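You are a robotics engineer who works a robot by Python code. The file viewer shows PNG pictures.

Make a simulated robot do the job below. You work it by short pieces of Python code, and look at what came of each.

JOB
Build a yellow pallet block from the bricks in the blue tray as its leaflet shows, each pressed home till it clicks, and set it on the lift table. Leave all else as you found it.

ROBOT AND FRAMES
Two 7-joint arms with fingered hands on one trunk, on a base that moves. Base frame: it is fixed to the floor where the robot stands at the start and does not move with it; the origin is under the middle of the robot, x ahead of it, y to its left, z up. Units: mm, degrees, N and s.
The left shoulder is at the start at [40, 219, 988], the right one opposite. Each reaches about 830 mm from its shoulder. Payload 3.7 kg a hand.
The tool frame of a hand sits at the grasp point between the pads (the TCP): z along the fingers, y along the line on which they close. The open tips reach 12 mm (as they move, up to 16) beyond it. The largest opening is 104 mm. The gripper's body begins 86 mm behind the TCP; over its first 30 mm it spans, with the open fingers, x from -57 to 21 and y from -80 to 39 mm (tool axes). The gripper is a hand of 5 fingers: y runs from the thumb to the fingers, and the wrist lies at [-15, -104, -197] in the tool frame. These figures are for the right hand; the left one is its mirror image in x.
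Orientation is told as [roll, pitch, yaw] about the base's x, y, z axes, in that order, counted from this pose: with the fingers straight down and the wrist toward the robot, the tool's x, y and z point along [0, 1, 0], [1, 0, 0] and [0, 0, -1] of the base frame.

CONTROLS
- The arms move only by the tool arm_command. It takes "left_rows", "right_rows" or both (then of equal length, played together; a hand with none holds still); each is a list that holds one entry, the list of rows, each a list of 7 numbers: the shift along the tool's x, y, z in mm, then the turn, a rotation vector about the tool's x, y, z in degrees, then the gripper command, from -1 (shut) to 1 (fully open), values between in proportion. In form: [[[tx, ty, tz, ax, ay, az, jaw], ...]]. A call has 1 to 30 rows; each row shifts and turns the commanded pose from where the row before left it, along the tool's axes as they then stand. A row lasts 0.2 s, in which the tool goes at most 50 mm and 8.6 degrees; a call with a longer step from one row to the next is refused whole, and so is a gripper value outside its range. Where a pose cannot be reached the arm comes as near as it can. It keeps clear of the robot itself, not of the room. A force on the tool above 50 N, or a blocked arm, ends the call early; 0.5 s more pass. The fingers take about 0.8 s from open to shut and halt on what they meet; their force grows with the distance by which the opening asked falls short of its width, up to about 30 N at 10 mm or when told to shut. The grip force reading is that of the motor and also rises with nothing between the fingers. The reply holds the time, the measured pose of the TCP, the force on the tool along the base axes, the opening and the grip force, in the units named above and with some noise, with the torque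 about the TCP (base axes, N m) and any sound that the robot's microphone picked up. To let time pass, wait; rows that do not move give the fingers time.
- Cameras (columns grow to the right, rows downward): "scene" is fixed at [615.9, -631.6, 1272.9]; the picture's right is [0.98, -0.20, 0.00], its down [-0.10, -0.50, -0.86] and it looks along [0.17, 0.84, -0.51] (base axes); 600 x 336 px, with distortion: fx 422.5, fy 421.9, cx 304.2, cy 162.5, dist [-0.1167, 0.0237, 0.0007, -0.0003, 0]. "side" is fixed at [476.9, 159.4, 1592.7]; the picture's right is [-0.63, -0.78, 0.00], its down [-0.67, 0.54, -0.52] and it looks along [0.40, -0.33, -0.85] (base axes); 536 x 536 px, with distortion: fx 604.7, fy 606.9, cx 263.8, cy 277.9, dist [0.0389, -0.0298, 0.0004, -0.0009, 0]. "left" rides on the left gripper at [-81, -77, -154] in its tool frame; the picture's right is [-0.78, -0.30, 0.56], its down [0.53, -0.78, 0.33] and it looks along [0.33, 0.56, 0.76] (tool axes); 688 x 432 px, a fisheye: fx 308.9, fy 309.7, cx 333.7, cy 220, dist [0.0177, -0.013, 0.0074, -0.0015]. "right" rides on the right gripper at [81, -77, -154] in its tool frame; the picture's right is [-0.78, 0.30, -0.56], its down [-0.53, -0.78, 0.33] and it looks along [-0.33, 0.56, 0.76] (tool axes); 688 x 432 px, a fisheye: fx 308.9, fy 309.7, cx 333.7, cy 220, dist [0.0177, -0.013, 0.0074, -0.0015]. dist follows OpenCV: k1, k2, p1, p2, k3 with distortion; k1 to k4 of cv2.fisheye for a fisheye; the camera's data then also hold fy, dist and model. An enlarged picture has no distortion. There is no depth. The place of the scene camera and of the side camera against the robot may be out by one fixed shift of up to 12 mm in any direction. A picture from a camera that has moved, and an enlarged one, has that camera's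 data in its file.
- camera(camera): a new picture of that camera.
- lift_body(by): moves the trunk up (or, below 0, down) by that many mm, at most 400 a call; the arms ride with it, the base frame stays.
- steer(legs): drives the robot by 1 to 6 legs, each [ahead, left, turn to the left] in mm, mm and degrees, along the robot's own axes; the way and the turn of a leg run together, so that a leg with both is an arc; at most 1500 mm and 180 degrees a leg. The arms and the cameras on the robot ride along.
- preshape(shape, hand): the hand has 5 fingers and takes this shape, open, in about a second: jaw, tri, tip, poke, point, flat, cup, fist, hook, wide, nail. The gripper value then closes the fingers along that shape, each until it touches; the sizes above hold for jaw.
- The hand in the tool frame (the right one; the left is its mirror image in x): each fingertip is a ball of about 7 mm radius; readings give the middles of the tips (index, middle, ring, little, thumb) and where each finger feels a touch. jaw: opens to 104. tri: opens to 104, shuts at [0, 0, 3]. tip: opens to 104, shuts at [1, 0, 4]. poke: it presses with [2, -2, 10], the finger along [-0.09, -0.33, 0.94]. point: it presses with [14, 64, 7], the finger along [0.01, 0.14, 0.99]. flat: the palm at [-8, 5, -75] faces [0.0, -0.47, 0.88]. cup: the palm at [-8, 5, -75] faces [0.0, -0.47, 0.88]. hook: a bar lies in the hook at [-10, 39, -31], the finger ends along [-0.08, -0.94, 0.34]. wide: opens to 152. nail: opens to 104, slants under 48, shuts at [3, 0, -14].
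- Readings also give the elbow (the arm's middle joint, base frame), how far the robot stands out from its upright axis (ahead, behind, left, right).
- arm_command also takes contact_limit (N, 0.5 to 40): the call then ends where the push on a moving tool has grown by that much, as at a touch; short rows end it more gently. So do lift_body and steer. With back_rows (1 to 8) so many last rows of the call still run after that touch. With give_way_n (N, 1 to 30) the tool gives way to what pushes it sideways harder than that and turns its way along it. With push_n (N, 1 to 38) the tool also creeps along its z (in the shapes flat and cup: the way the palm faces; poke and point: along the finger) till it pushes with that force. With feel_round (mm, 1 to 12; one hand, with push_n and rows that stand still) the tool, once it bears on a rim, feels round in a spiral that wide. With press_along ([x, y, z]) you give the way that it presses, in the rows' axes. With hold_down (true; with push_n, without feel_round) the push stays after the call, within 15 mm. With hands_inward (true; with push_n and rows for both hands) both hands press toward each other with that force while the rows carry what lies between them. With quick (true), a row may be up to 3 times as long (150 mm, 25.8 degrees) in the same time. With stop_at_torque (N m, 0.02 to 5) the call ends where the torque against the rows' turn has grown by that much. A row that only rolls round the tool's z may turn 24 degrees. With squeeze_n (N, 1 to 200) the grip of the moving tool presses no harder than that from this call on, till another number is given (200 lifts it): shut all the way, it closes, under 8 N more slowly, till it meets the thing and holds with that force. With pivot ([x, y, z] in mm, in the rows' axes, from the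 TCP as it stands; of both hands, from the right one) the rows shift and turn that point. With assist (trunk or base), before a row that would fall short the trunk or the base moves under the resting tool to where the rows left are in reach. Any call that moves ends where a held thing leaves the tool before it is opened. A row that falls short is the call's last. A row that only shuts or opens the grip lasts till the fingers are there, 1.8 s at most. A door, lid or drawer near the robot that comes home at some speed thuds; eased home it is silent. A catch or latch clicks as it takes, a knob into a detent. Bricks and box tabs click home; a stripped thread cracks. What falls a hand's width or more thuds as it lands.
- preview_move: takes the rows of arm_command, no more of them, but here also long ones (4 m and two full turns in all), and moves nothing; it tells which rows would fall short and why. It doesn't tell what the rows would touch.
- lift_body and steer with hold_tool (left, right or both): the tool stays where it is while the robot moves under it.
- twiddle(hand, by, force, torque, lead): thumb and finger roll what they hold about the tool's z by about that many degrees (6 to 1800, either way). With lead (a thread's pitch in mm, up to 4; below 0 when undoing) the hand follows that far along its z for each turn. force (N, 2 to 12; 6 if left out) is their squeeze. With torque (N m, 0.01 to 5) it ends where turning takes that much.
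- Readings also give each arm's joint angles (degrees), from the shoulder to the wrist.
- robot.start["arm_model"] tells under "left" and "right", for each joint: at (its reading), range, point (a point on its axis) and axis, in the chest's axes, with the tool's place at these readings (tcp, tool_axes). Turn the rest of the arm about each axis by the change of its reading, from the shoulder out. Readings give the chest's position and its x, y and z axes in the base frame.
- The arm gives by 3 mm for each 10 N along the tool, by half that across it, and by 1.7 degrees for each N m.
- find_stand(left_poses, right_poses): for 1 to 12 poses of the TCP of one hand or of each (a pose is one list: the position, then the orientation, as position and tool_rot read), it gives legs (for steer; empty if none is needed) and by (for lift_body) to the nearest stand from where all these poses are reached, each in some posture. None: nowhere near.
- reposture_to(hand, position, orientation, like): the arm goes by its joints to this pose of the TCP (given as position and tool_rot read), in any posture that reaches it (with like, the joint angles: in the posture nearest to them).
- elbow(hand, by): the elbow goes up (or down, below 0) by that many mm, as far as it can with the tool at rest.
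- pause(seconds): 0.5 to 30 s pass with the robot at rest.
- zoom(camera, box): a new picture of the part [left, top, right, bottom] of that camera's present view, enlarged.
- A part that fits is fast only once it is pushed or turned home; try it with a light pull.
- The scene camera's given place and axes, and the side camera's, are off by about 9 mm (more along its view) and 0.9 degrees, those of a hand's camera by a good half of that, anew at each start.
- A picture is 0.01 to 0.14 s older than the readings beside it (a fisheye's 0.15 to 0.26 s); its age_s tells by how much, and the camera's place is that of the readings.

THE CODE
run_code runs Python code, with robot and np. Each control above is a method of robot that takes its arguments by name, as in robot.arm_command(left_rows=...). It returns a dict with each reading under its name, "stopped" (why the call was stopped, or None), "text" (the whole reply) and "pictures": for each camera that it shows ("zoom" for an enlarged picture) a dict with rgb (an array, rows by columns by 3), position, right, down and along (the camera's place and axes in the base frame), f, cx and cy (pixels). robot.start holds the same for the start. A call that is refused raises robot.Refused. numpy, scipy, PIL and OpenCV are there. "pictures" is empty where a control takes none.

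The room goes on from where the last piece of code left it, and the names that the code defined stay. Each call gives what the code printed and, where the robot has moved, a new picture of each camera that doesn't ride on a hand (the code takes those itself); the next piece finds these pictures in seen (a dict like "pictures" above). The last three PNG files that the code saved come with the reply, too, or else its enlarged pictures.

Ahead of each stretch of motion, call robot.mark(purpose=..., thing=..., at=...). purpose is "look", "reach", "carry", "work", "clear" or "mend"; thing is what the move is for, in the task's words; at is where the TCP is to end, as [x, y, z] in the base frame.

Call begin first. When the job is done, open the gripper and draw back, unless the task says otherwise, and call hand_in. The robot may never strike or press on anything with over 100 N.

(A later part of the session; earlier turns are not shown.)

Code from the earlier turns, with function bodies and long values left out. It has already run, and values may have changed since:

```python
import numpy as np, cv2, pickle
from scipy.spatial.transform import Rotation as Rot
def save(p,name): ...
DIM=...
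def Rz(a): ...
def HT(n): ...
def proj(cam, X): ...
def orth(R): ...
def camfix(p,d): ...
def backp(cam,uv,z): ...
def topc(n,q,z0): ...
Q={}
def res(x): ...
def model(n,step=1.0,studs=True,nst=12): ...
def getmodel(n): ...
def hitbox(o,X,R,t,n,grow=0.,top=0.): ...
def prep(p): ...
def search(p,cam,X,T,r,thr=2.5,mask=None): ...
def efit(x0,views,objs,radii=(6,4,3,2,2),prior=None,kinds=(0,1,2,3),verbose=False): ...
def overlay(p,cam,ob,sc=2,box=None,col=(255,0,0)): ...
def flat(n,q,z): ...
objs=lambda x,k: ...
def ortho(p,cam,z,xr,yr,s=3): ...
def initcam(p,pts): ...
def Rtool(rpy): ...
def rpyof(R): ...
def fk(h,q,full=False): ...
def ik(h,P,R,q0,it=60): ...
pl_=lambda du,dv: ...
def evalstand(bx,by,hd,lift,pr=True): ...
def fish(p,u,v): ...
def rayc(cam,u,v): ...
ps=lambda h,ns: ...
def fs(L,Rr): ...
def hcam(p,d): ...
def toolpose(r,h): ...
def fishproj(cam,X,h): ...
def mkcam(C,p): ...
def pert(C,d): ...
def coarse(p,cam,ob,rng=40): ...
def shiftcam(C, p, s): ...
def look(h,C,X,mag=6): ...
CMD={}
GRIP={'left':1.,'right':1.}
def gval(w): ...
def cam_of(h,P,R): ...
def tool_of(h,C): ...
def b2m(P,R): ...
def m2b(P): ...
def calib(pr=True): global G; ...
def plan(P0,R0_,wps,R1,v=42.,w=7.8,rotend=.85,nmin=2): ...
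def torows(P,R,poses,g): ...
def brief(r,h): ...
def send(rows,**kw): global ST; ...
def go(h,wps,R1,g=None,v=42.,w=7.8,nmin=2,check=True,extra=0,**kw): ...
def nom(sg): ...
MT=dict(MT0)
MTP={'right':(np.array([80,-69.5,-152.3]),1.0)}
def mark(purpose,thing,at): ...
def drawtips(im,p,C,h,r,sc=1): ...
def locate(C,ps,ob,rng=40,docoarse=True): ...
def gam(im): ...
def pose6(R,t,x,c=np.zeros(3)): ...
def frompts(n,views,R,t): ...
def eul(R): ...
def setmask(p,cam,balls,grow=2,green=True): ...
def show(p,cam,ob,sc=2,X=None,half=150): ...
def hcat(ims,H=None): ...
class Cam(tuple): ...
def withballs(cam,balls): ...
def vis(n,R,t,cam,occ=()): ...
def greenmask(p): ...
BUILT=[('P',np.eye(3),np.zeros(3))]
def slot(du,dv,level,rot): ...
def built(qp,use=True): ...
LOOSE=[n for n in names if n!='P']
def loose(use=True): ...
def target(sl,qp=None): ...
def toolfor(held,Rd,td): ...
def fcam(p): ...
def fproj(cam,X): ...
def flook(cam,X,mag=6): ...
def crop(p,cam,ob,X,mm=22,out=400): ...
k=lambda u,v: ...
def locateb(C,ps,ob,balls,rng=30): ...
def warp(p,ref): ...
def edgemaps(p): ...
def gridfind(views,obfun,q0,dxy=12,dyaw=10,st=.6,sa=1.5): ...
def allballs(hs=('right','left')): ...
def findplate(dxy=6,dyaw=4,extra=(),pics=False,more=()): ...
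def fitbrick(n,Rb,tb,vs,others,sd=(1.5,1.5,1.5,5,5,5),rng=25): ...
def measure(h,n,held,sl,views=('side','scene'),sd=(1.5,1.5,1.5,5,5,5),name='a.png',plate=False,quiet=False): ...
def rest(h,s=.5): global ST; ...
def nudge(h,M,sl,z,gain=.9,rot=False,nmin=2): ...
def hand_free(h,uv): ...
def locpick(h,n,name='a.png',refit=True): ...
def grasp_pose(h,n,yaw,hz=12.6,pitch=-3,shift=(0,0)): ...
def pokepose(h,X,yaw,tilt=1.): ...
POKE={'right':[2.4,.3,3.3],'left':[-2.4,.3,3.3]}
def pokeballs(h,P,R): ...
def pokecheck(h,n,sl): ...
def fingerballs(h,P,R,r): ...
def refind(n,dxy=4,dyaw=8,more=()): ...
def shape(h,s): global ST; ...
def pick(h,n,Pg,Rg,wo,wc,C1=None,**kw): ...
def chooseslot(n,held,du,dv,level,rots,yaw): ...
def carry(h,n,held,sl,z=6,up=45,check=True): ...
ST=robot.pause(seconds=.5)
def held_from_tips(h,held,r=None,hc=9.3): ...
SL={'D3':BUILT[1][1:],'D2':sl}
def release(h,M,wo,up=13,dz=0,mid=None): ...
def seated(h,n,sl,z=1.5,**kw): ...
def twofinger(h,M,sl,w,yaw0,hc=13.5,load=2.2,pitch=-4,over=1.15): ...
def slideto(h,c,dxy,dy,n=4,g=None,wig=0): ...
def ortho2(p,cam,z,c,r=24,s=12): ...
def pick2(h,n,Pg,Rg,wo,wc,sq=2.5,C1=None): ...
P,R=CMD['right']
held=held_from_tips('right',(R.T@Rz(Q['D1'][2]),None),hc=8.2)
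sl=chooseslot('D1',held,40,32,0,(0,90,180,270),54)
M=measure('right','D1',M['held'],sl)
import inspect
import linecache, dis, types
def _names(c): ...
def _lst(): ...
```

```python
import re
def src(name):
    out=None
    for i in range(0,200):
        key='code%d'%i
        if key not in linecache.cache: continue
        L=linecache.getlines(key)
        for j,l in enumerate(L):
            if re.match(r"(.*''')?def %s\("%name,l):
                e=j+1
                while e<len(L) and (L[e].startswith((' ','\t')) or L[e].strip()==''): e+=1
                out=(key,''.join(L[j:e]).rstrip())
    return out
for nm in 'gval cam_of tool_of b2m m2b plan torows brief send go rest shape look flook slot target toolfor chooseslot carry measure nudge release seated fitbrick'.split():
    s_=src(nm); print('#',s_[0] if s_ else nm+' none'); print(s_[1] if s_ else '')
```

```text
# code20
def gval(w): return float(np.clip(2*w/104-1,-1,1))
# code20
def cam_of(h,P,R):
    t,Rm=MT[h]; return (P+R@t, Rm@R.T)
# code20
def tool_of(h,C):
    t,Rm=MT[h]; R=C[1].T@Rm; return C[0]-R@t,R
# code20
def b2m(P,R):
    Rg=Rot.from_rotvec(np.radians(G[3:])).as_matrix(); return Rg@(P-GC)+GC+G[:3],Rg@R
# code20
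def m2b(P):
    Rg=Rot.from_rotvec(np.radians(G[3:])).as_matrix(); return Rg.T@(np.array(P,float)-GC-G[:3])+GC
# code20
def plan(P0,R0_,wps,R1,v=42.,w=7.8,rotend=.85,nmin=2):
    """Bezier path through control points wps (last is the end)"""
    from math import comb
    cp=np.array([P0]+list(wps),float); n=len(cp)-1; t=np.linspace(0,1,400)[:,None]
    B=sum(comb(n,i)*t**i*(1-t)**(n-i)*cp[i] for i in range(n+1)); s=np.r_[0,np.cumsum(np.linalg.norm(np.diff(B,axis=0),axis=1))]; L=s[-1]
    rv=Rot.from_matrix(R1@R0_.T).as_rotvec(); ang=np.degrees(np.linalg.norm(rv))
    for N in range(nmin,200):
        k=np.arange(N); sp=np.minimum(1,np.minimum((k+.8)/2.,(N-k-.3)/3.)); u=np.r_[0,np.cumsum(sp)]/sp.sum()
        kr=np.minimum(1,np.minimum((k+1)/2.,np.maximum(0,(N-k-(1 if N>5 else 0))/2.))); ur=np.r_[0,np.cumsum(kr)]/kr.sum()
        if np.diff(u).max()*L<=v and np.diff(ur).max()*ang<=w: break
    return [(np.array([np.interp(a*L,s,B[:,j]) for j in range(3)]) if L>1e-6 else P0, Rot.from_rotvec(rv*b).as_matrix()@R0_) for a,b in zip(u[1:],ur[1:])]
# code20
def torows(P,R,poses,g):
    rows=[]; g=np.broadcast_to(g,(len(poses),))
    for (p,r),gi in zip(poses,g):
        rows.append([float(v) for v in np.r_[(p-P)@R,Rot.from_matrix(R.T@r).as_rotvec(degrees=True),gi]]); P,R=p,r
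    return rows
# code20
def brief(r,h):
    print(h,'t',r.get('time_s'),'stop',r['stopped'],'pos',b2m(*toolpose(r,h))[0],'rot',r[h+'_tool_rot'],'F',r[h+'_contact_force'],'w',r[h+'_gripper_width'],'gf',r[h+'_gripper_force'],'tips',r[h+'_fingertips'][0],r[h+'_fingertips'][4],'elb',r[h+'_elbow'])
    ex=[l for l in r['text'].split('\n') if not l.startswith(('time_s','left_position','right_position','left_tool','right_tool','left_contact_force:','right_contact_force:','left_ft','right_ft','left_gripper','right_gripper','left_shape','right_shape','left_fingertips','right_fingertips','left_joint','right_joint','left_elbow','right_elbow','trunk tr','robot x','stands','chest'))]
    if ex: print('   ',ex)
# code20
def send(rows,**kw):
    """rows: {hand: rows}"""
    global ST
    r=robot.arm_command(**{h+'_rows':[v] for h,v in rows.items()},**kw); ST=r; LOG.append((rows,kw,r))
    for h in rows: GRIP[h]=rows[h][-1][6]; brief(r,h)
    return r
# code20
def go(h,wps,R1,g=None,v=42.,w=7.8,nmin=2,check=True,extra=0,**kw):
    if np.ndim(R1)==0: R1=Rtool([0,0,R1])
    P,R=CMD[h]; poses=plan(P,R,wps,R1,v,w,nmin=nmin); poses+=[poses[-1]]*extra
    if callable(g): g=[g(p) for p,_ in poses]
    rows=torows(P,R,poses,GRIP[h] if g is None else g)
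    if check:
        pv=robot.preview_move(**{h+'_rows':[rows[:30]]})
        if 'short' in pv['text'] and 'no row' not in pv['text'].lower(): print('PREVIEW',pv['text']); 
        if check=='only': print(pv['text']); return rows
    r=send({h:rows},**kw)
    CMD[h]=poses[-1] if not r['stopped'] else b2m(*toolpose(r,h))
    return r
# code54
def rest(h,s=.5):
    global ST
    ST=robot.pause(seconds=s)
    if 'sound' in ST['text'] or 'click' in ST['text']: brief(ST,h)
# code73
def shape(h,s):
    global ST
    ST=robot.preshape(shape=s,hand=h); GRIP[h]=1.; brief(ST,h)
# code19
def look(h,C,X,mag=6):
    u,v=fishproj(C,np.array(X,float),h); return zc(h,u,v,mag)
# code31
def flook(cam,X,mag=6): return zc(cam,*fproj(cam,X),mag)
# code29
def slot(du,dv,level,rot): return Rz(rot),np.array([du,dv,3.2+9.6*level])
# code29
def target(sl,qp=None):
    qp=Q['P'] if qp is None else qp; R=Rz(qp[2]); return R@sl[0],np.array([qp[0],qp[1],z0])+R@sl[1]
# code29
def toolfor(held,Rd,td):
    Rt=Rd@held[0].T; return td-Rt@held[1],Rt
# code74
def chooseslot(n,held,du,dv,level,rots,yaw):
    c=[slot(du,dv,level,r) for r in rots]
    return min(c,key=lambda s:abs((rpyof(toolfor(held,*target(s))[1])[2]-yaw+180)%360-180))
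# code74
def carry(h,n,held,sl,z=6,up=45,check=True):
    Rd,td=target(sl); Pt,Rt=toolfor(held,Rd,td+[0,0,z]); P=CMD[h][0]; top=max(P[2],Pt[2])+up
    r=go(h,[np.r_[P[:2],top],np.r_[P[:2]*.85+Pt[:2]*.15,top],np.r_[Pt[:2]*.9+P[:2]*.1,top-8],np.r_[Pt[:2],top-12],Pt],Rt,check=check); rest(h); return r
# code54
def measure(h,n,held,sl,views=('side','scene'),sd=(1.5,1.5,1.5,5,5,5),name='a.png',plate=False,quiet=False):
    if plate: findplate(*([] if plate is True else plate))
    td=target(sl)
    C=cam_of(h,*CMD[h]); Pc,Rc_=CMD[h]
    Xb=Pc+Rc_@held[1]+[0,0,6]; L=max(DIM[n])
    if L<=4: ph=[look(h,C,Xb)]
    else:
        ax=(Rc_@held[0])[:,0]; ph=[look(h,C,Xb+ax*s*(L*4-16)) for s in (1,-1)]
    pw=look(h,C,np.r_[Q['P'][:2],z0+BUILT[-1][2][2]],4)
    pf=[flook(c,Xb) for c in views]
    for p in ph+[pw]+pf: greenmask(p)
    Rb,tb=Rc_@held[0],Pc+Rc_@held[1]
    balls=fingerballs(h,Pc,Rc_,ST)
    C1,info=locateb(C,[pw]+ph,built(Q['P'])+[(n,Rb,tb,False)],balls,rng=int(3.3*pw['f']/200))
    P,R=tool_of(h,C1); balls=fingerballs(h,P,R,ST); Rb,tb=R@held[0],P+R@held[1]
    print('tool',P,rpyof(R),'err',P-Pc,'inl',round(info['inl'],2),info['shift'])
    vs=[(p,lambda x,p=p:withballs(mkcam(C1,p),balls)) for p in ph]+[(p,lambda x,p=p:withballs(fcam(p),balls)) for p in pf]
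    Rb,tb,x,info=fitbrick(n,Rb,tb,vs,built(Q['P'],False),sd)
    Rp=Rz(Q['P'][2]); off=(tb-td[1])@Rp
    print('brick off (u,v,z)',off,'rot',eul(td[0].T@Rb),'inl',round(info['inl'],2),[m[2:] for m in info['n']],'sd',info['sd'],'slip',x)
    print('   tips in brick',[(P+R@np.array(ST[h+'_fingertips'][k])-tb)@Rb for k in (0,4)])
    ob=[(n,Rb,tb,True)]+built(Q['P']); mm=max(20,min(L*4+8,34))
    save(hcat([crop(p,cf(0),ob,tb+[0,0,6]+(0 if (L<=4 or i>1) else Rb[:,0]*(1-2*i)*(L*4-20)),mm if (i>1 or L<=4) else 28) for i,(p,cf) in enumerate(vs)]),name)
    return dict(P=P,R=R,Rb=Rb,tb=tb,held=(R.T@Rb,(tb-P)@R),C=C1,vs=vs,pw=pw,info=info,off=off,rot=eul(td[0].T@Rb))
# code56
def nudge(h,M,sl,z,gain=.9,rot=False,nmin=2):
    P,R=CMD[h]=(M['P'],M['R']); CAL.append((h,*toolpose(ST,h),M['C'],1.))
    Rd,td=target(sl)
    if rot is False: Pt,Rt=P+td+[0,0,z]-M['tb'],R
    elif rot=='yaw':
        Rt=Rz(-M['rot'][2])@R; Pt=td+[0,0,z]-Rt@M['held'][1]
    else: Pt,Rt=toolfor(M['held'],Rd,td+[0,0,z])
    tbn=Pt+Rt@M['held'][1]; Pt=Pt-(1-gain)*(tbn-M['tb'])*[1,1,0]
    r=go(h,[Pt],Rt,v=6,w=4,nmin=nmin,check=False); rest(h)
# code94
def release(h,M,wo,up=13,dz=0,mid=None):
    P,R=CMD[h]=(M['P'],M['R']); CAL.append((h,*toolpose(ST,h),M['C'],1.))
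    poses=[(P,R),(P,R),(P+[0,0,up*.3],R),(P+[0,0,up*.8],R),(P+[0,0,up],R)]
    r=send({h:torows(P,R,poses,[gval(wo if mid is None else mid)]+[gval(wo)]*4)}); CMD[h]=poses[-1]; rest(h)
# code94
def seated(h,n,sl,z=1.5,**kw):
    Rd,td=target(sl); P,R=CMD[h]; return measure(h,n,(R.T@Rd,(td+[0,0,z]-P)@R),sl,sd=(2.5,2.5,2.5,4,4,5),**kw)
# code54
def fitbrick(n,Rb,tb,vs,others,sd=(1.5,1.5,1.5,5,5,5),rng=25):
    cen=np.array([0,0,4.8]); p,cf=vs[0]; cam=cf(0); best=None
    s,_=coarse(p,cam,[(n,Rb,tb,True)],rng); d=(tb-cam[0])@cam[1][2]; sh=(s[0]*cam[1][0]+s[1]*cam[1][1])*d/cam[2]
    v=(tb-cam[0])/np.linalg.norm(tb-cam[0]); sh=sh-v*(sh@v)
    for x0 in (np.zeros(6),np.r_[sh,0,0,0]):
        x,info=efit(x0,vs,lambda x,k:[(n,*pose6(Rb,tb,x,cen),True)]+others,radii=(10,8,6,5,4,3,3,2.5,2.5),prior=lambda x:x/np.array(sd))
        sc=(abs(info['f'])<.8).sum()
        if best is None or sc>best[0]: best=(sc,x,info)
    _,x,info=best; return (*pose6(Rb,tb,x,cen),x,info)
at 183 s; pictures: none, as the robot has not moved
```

```python
for nm in 'findplate refind locpick grasp_pose pick pick2 pokepose pokeballs twofinger slideto locateb calib allballs _fb built withballs hand_free gridfind efit vis model crop greenmask fcam'.split():
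    s_=src(nm); print('#',s_[0] if s_ else nm+' none'); print(s_[1] if s_ else '')
```

```text
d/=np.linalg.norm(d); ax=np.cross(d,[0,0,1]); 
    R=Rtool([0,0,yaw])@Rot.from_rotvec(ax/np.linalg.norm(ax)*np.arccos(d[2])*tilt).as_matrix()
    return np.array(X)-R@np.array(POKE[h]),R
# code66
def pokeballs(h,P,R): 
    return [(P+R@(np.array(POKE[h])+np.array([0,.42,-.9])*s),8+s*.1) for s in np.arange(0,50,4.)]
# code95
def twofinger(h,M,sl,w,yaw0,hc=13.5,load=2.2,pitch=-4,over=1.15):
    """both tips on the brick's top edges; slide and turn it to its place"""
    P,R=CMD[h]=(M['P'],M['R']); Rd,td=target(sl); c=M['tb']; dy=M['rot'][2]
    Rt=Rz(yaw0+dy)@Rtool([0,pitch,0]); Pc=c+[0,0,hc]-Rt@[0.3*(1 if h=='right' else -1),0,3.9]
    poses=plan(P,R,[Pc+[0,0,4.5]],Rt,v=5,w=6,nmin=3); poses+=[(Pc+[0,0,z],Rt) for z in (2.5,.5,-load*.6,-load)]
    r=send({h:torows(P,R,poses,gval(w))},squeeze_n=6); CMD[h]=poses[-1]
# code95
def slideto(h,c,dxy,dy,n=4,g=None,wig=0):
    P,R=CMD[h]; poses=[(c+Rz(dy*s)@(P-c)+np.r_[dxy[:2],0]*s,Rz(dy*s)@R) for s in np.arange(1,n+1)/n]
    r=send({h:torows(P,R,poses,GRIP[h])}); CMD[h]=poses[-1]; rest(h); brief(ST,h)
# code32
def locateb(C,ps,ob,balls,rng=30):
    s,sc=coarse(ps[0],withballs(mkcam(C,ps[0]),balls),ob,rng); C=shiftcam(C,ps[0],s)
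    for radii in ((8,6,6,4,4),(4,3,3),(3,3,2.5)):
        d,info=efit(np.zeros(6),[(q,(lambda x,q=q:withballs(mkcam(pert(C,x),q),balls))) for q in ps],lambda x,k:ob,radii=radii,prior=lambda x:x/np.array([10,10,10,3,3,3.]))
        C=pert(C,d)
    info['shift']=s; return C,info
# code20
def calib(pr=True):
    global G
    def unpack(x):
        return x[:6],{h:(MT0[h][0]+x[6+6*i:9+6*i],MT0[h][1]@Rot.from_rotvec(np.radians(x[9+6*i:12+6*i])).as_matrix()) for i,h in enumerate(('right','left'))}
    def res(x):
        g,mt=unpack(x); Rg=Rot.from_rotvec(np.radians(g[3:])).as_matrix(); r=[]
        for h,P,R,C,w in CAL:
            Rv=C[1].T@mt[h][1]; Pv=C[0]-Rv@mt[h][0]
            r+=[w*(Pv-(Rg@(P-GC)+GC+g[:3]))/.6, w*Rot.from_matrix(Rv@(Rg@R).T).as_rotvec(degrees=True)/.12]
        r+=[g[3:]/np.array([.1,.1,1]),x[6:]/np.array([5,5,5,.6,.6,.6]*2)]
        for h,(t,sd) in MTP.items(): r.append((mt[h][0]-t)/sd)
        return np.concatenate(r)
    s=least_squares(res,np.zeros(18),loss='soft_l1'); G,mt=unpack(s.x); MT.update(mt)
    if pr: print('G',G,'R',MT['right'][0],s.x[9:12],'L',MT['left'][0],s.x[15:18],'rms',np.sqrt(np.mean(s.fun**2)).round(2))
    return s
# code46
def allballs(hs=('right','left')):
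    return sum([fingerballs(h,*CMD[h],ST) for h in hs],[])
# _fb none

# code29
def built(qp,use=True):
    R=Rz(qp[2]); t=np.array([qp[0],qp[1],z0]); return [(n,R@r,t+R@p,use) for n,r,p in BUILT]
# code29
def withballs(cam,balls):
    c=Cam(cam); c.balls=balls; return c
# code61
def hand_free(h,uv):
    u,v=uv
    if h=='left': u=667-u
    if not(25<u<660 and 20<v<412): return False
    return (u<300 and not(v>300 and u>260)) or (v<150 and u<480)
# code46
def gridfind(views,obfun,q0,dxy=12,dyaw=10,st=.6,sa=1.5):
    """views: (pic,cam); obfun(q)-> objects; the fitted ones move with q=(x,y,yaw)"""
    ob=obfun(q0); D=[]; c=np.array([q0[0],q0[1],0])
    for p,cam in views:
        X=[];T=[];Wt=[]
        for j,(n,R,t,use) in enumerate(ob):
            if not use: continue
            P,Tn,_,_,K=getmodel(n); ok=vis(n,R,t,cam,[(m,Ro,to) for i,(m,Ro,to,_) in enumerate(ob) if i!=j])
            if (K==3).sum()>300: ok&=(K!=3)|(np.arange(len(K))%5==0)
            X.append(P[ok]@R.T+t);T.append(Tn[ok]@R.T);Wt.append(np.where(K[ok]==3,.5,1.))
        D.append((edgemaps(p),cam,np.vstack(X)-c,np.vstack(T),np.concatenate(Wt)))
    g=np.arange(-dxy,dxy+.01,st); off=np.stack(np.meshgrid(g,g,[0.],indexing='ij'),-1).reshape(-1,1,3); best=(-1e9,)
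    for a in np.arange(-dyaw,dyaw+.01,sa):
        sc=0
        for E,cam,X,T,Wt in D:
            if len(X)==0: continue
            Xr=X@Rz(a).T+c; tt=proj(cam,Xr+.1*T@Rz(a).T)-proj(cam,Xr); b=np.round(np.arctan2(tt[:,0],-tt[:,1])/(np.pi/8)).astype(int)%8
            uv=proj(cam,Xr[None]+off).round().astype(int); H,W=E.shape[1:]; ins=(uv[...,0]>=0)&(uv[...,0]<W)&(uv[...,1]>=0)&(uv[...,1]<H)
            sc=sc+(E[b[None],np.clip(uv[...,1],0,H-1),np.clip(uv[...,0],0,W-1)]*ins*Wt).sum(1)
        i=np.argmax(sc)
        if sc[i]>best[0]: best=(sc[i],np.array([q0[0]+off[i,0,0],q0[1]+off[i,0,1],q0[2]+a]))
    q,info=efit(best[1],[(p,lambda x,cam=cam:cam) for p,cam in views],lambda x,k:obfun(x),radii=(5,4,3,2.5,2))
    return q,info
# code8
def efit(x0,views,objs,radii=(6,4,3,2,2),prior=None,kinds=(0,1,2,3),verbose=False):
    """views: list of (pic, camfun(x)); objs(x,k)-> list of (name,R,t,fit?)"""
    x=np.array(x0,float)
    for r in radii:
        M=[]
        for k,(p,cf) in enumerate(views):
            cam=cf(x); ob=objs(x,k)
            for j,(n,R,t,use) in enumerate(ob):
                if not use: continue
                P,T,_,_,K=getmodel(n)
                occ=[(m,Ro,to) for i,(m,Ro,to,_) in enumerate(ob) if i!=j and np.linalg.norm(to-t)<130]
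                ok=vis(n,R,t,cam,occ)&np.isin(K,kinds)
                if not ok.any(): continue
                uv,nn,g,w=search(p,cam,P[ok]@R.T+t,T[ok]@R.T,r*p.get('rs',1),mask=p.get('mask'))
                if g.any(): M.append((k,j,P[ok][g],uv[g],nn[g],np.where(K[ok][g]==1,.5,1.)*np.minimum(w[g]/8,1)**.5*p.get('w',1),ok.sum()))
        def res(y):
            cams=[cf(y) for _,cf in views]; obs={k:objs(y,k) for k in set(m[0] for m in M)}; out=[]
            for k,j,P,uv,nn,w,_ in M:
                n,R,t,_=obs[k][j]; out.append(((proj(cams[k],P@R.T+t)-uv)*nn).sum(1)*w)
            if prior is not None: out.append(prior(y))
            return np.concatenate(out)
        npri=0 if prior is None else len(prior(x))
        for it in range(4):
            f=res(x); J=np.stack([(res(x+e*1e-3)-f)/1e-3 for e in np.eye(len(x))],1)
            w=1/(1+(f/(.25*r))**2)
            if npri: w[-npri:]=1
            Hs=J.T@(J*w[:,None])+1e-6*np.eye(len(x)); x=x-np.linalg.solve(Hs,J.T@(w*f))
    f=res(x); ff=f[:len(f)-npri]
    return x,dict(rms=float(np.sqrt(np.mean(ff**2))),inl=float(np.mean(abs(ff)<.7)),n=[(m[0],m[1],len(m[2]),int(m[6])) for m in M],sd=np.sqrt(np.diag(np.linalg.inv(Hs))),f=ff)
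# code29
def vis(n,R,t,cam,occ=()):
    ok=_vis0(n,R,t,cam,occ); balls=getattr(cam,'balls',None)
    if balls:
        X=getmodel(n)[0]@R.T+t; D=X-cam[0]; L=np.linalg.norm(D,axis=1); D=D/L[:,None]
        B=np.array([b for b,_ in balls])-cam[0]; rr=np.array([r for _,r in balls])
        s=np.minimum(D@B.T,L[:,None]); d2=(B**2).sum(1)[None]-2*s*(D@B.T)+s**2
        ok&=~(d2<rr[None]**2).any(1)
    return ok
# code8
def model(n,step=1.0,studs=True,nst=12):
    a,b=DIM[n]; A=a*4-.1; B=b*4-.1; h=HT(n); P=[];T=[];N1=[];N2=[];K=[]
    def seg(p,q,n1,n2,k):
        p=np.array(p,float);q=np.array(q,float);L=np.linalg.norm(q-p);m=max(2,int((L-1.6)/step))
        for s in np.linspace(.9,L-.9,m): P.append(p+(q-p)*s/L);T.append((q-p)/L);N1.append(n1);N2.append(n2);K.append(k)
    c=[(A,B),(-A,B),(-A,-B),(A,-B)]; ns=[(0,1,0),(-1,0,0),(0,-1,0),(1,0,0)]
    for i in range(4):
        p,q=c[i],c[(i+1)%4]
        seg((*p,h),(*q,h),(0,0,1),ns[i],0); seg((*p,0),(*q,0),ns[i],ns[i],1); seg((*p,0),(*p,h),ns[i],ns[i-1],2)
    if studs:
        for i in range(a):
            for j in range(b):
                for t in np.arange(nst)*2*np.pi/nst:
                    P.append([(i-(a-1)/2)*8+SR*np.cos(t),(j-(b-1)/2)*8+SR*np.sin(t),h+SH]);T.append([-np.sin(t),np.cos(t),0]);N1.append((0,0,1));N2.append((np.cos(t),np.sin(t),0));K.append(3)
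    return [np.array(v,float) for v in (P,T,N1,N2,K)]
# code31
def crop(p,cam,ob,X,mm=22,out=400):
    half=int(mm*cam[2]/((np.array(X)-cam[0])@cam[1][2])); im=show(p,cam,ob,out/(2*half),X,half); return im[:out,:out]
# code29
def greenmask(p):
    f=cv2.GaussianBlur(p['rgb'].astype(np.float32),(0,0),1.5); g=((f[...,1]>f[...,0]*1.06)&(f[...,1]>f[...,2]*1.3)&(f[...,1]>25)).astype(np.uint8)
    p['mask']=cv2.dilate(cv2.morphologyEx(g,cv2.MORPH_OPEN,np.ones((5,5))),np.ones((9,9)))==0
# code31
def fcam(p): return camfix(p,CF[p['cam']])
at 183 s; pictures: none, as the robot has not moved
```

```python
for nm in 'findplate refind locpick grasp_pose pick pick2 pokepose fingerballs pose6 eul toolpose Rtool'.split():
    s_=src(nm); print('#',s_[0] if s_ else nm+' none'); print(s_[1] if s_ else '')
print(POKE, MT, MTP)
```

```text
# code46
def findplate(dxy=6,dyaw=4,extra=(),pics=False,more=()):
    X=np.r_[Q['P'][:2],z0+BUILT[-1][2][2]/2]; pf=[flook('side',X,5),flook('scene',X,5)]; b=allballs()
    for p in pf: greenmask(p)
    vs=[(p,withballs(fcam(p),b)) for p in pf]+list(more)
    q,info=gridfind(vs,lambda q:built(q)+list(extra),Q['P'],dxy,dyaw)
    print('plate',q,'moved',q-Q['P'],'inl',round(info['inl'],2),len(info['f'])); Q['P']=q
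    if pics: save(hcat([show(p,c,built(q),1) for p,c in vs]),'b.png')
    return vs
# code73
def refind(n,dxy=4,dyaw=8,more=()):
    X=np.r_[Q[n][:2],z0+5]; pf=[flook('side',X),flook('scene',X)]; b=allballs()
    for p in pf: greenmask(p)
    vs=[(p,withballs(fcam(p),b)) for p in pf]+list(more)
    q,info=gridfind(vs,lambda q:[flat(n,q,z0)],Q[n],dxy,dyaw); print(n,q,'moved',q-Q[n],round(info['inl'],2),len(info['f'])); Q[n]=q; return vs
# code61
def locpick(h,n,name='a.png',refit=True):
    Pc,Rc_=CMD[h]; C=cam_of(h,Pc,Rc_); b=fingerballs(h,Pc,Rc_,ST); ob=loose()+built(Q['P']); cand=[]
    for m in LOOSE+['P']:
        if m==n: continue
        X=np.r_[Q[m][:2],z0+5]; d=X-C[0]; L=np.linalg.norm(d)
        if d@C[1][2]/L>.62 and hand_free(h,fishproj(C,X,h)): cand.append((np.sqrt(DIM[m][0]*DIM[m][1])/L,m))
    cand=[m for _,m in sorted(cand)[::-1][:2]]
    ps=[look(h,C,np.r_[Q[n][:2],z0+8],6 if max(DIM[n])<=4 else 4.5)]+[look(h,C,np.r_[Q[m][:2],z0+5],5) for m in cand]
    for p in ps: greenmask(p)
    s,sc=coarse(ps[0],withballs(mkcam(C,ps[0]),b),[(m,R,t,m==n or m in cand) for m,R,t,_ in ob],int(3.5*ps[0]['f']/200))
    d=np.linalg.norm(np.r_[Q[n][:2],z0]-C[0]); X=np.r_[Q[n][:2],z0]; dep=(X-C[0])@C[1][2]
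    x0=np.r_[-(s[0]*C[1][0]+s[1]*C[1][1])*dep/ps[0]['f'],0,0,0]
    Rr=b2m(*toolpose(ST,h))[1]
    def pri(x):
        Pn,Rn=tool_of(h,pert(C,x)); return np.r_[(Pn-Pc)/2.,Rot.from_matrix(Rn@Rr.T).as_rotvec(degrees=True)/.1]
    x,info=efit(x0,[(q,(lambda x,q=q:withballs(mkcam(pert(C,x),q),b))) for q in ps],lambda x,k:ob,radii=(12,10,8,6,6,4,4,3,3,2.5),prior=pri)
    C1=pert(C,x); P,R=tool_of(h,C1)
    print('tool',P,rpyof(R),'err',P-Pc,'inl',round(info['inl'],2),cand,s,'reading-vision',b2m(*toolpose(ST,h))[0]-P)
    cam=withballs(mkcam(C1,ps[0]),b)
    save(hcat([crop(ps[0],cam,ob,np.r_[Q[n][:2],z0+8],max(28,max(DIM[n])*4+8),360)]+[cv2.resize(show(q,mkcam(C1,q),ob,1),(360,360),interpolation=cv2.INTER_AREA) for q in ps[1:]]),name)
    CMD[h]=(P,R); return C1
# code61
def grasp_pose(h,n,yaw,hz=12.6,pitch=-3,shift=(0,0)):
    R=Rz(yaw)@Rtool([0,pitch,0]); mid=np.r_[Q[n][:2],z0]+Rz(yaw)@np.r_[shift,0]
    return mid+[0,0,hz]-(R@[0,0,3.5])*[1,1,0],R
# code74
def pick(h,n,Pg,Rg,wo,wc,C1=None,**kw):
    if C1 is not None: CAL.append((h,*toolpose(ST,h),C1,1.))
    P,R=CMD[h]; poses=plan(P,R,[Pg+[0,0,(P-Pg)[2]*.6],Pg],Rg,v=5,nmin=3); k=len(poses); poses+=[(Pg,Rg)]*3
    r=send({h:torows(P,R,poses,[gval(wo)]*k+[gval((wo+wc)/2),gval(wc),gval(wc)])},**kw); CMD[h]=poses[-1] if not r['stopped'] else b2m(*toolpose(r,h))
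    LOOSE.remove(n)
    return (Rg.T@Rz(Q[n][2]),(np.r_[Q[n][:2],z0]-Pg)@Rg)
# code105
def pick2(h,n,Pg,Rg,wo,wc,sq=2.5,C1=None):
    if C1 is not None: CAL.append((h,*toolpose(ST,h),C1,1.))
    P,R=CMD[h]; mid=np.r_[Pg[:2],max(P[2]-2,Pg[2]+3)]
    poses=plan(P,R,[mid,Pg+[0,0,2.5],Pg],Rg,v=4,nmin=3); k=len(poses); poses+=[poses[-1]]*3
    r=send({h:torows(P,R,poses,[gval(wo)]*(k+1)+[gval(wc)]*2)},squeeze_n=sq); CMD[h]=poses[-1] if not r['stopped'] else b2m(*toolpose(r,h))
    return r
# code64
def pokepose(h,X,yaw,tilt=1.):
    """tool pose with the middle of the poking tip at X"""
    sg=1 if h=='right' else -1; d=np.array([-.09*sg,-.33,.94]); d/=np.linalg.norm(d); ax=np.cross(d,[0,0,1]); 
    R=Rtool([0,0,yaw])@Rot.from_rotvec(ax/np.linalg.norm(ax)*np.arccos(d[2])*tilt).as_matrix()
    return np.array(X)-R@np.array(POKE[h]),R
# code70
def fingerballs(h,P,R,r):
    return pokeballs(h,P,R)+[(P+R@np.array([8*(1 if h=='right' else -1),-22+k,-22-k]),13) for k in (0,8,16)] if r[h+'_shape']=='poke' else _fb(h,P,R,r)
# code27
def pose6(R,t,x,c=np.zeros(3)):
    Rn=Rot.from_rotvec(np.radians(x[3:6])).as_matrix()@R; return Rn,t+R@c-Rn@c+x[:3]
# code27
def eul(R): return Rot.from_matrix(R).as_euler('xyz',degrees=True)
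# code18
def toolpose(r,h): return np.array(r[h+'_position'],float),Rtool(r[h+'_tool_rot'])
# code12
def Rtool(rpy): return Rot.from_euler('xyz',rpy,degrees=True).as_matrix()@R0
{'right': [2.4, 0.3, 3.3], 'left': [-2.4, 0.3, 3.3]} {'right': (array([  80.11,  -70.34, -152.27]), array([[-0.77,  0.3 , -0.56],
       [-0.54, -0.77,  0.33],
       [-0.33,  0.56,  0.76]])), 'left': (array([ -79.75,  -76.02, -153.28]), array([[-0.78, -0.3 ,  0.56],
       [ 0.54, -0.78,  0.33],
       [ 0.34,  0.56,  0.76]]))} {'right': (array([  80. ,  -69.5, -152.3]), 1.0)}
at 183 s; pictures: none, as the robot has not moved
```

```python
h='right'; n='D1'
mark('carry','dark 2x2 brick (fourth foot)',M['P']+target(sl)[1]+[0,0,4.2]-M['tb'])
nudge(h,M,sl,4.2,gain=.95)
M=measure(h,n,M['held'],sl,plate=(2,2))
```

```text
right t 184.5 stop None pos [785.23  41.43 773.56] rot [1.0, -4.1, 52.0] F [0.2, 0.3, 2.1] w 10.8 gf 2.6 tips [0.5, 8.4, 3.2] [-0.2, -13.7, 1.6] elb [620.7, -337.6, 1018.3]
    ["right joints allow a turn about the tool's z of: [170.0, -110.0]"]
plate [786.54 -10.4   54.94] moved [-0.15  0.09  0.1 ] inl 0.8 1970
tool [785.02  41.9  774.32] [ 1.06 -4.11 52.17] err [-0.59  0.43 -0.62] inl 0.76 [5 1]
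brick off (u,v,z) [ 1.26 -0.62  3.65] rot [-4.79  0.91 -0.21] inl 0.78 [(55, 55), (41, 62)] sd [0.08 0.04 0.1  0.44 0.43 0.34] slip [ 1.81  0.08  0.05  3.68  3.41 -0.19]
   tips in brick [array([-9.43, -0.79,  8.38]), array([11.17, -1.47,  8.06])]
at 185 s; pictures: scene, side, a.png
```

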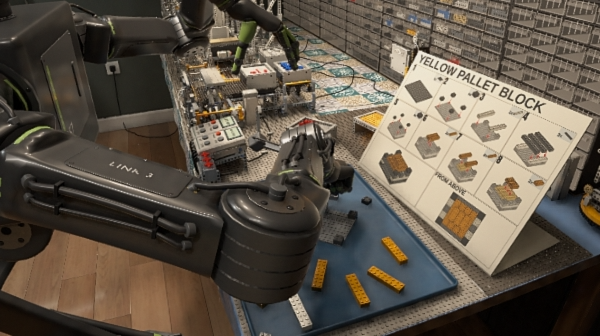

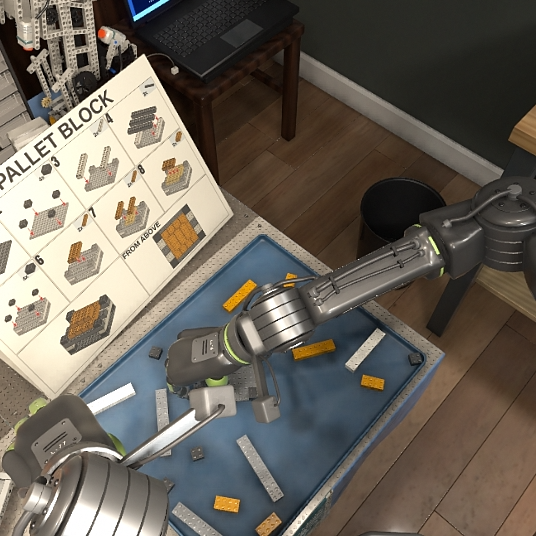

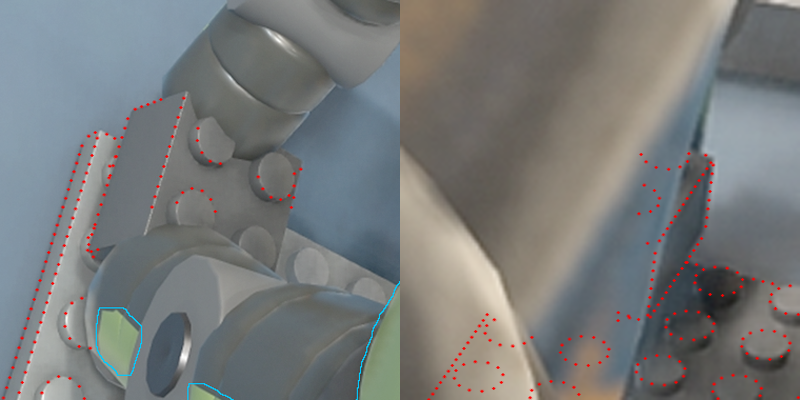

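```python
M2=measure(h,n,M['held'],sl,sd=(1,1,1,3,3,3))
p,cf=M2['vs'][0]
save(hcat([crop(p,cf(0),[],M2['tb']+[0,0,6],18,600),crop(p,cf(0),[(n,M2['Rb'],M2['tb'],True)]+built(Q['P']),M2['tb']+[0,0,6],18,600)]),'b.png')
print(ST['right_mean force'],ST['right_touch'],ST['right_fingertips'])
```

```text
tool [785.02  41.89 774.3 ] [ 1.03 -4.09 52.17] err [-0.59  0.42 -0.64] inl 0.75 [4 1]
brick off (u,v,z) [ 1.32 -0.67  3.59] rot [-4.66  0.95 -0.18] inl 0.77 [(51, 54), (45, 62)] sd [0.08 0.05 0.1  0.47 0.45 0.33] slip [ 0.06  0.04 -0.04 -0.01 -0.13  0.03]
   tips in brick [array([-9.38, -0.8 ,  8.41]), array([11.23, -1.5 ,  8.12])]
[0.63, 0.65, 1.17] [[0.3, 7.0, 2.8], None, None, None, [0.7, -9.7, 3.1]] [[0.5, 8.4, 3.2], [-9.2, -3.6, -50.8], [-24.5, -5.7, -60.0], [-36.1, -7.7, -66.5], [0.3, -12.2, 2.3]]
at 185 s; pictures: a.png, b.png
```

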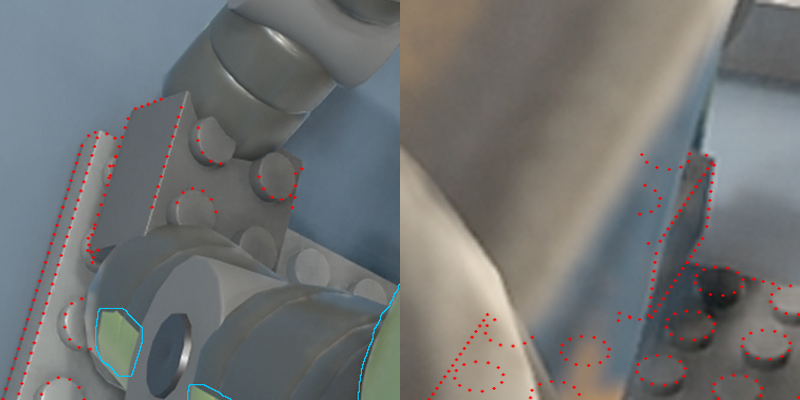

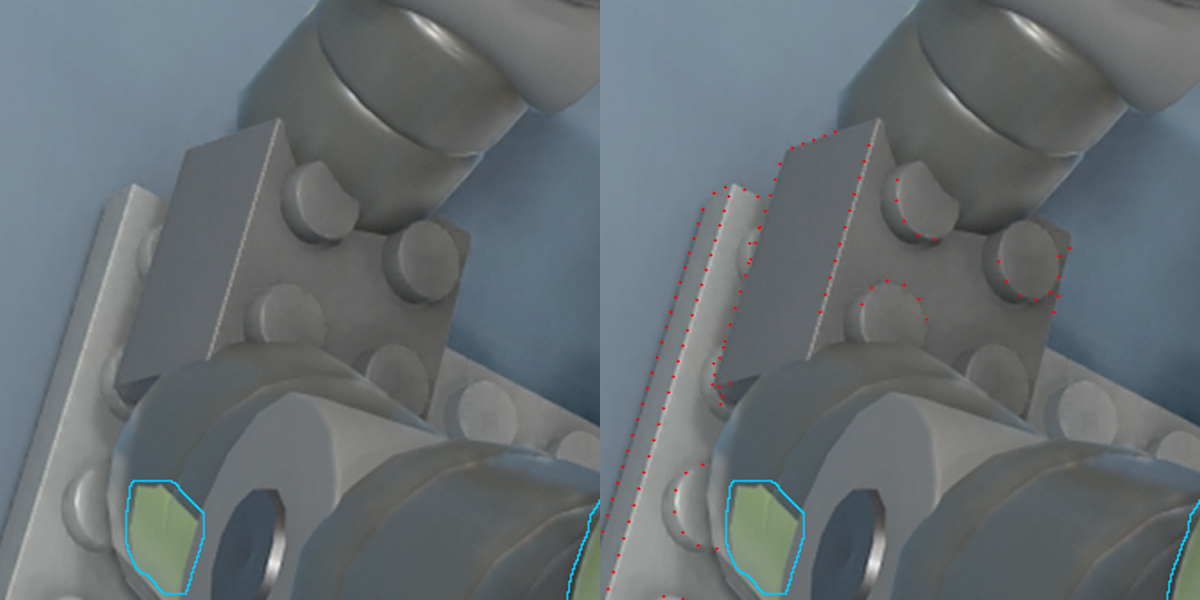

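```python
M=M2
nudge(h,M,sl,4.9,gain=.8)
M=measure(h,n,M['held'],sl,sd=(1,1,1,3,3,3),plate=(2,2))
print(ST['right_mean force'],ST['right_touch'],ST['right_fingertips'])
```

```text
right t 185.8 stop None pos [782.83  40.63 775.86] rot [1.0, -4.0, 52.0] F [0.2, -0.3, 0.3] w 8.1 gf 1.9 tips [0.2, 9.4, 3.7] [-0.1, -13.2, 2.1] elb [618.7, -341.2, 1018.0]
    ['right_touch: [[1.0, 6.4, 3.8], -, -, -, [0.6, -9.4, 3.5]]', "right joints allow a turn about the tool's z of: [180.0, -120.0]"]
plate [786.55 -10.39  54.94] moved [0.   0.01 0.  ] inl 0.8 2003
tool [782.69  41.3  776.05] [ 1.04 -4.17 52.17] err [-1.29 -0.04  0.44] inl 0.74 [ 4 -3]
brick off (u,v,z) [-1.28  0.8   4.61] rot [-11.21   0.9    0.85] inl 0.61 [(50, 60), (53, 67)] sd [0.08 0.05 0.11 0.58 0.42 0.4 ] slip [ 0.1  -0.99 -0.8   3.62  5.45  1.14]
   tips in brick [array([-11.15,  -1.39,   8.63]), array([11.51, -2.11,  7.46])]
[0.32, -0.13, 0.29] [[0.9, 6.7, 4.5], None, None, None, [-0.3, -9.8, 2.8]] [[0.2, 9.4, 3.7], [-8.8, -3.7, -51.5], [-25.3, -7.3, -58.5], [-35.7, -7.1, -64.6], [-0.3, -13.3, 3.4]]
at 186 s; pictures: scene, side, a.png
```

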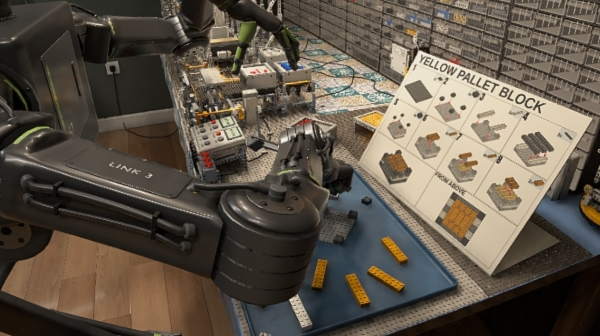

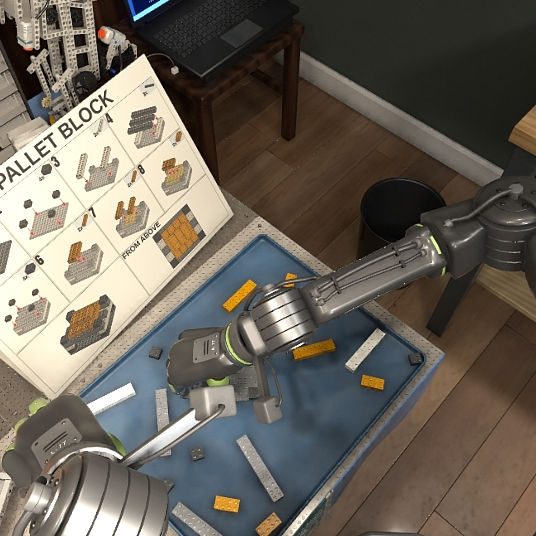

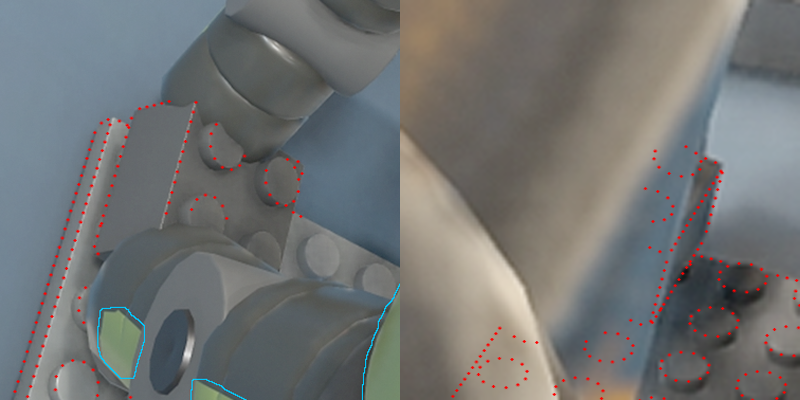

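```python
def multifit(n,vs,sl,zs=(4.5,),others=None,sd=(2,2,2,6,6,6),du=(-1,0,1),dv=(-1,0,1),tilts=(0,)):
    Rd,td=target(sl); Rp=Rz(Q['P'][2]); cen=np.array([0,0,4.8]); out=[]; others=built(Q['P'],False) if others is None else others
    for z in zs:
      for a in du:
        for b in dv:
          for tl in tilts:
            R0_=Rd@Rot.from_euler('x',tl,degrees=True).as_matrix(); t0=td+Rp@[a,b,z]
            x,info=efit(np.zeros(6),vs,lambda x,k:[(n,*pose6(R0_,t0,x,cen),True)]+others,radii=(10,8,6,5,4,3,3,2.5),prior=lambda x:x/np.array(sd))
            Rb,tb=pose6(R0_,t0,x,cen); out.append((int((abs(info['f'])<.7).sum()),Rb,tb,info))
    out.sort(key=lambda o:-o[0])
    for o in out[:5]: print(o[0],round(o[3]['inl'],2),(o[2]-td)@Rp,eul(Rd.T@o[1]))
    return out[0]
o=multifit(n,M['vs'][:1],sl,tilts=(0,-8))
p,cf=M['vs'][0]
save(hcat([crop(p,cf(0),[],o[2]+[0,0,6],18,600),crop(p,cf(0),[(n,o[1],o[2],True)]+built(Q['P']),o[2]+[0,0,6],18,600)]),'b.png')
```

```text
40 0.87 [-0.66  0.16  3.47] [-10.95   0.69   0.6 ]
40 0.87 [-0.63  0.13  3.41] [-10.98   0.74   0.62]
40 0.87 [-0.68  0.18  3.5 ] [-11.     0.64   0.57]
40 0.87 [-0.73  0.23  3.59] [-11.01   0.61   0.57]
40 0.87 [-0.6   0.1   3.36] [-10.96   0.74   0.61]
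at 186 s; pictures: b.png
```

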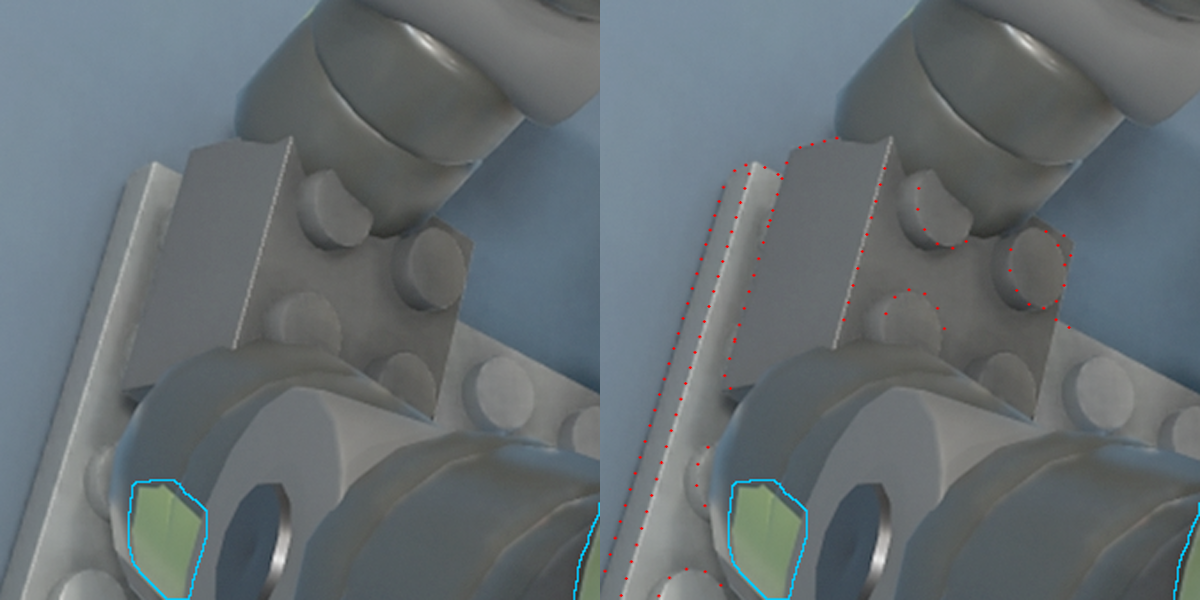

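```python
mark('clear','dark 2x2 brick (fourth foot)',M['P']+[0,0,10])
release(h,M,22,up=10)
M=seated(h,n,sl,plate=(3,3))
```

```text
right t 188.4 stop None pos [784.42  41.44 784.66] rot [1.0, -4.1, 52.0] F [-0.5, -0.1, 0.1] w 19.6 gf 0.0 tips [0.1, 18.7, 3.6] [-0.5, -19.2, 2.7] elb [620.0, -343.6, 1021.4]
    ["right joints allow a turn about the tool's z of: [180.0, -120.0]"]
plate [786.56 -10.39  54.95] moved [0.01 0.01 0.01] inl 0.78 2018
tool [782.96  40.94 785.68] [ 1.03 -4.07 52.13] err [ 0.28 -0.36 -0.37] inl 0.71 [-1 -2]
brick off (u,v,z) [-0.62  1.65  0.19] rot [ 0.76  0.1  12.18] inl 0.74 [(101, 116), (29, 53)] sd [0.1  0.04 0.14 0.33 0.32 0.24] slip [-2.02  0.85 -0.94 -0.19 -0.76 12.23]
   tips in brick [array([-18.65,   6.37,  23.59]), array([18.09, -2.85, 21.97])]
at 189 s; pictures: scene, side, a.png
```

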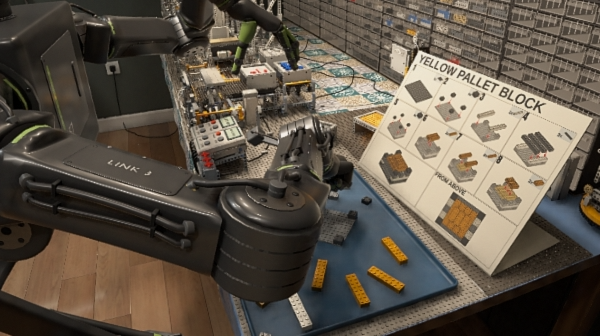

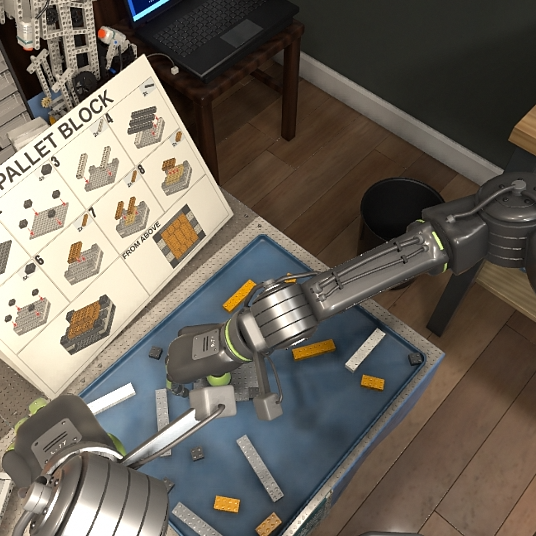

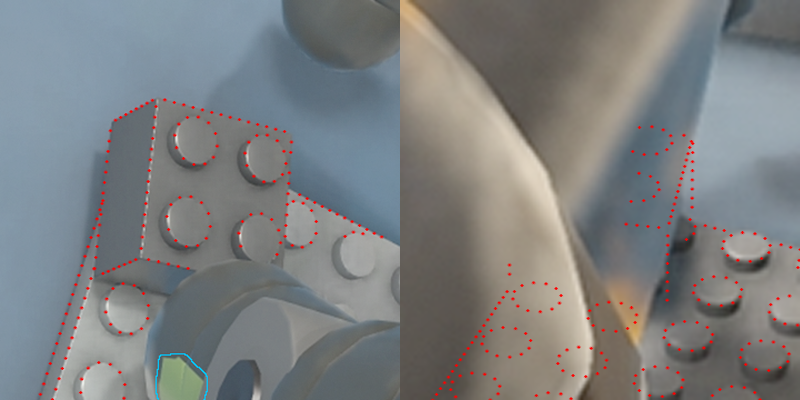

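```python
def restfit(n,M,sl,z=1.75,vs=None,name='b.png',mm=18):
    Rd,td=target(sl); vs=M['vs'][:1] if vs is None else vs; oth=built(Q['P'],False)
    C=vs[0][1](0)[0]; t=M['tb']; t=t+(C-t)*(td[2]+z-t[2])/(C[2]-t[2]); y=eul(Rd.T@M['Rb'])[2]
    f_=lambda x:(Rz(x[2])@Rd,np.array([x[0],x[1],td[2]+z]))
    x,info=efit(np.r_[t[:2],y],vs,lambda x,k:[(n,*f_(x),True)]+oth,radii=(8,6,5,4,3,3,2.5))
    Rb,tb=f_(x); N=dict(M); N.update(Rb=Rb,tb=tb,off=(tb-td)@Rz(Q['P'][2]),rot=eul(Rd.T@Rb))
    print('rest off',N['off'],'rot',N['rot'],'inl',round(info['inl'],2),len(info['f']))
    save(hcat([crop(p,cf(0),[(n,Rb,tb,True)]+built(Q['P']),tb+[0,0,6],mm,600) for p,cf in vs]),name); return N
M=restfit(n,M,sl)
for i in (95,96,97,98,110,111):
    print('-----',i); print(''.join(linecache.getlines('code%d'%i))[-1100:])
```

```text
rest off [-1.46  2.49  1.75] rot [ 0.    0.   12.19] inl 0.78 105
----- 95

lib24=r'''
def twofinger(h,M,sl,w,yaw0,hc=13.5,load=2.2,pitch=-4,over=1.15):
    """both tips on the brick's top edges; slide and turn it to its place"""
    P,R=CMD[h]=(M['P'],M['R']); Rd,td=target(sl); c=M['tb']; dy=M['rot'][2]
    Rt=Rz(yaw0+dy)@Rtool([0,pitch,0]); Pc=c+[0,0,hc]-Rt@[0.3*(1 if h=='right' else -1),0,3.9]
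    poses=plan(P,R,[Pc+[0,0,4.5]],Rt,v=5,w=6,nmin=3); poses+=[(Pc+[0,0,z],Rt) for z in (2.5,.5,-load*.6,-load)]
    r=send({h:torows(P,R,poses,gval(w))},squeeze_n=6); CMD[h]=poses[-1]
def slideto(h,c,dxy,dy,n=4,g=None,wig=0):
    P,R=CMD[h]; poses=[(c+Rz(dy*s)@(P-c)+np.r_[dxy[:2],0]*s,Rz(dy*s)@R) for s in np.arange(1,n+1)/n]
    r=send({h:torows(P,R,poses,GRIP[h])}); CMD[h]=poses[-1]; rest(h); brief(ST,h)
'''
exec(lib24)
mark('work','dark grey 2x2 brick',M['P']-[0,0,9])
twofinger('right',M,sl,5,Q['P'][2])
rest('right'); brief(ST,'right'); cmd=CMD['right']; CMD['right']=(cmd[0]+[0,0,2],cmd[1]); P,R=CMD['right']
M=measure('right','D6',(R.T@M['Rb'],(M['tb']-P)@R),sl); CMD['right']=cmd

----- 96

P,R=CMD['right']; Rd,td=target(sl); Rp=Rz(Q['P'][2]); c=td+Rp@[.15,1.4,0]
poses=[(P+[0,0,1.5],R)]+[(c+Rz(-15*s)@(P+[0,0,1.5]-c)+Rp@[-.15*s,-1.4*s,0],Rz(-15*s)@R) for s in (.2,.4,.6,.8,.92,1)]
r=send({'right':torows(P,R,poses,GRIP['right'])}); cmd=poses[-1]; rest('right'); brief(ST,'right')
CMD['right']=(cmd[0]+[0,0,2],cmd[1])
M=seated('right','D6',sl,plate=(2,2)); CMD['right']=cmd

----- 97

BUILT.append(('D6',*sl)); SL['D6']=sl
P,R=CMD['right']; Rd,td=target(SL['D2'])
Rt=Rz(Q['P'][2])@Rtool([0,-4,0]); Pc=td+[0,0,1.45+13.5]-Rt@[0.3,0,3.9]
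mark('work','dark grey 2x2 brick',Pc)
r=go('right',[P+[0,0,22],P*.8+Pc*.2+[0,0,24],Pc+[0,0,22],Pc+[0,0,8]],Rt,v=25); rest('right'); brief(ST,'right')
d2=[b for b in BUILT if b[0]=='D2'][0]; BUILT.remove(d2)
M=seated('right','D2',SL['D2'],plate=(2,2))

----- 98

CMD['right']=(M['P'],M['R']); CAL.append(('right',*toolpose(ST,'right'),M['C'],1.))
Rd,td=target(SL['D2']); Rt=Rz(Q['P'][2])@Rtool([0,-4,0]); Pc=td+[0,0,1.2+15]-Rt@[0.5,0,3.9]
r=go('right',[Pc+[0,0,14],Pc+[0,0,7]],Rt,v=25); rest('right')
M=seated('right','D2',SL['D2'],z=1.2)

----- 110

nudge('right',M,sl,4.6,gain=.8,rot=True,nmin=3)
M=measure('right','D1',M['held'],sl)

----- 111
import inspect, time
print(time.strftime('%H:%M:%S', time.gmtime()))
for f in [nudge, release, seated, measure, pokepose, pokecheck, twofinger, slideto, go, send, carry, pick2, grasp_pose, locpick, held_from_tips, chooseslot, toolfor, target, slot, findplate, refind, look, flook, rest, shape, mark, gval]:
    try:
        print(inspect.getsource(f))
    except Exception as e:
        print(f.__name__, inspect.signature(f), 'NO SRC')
at 189 s; pictures: b.png
```

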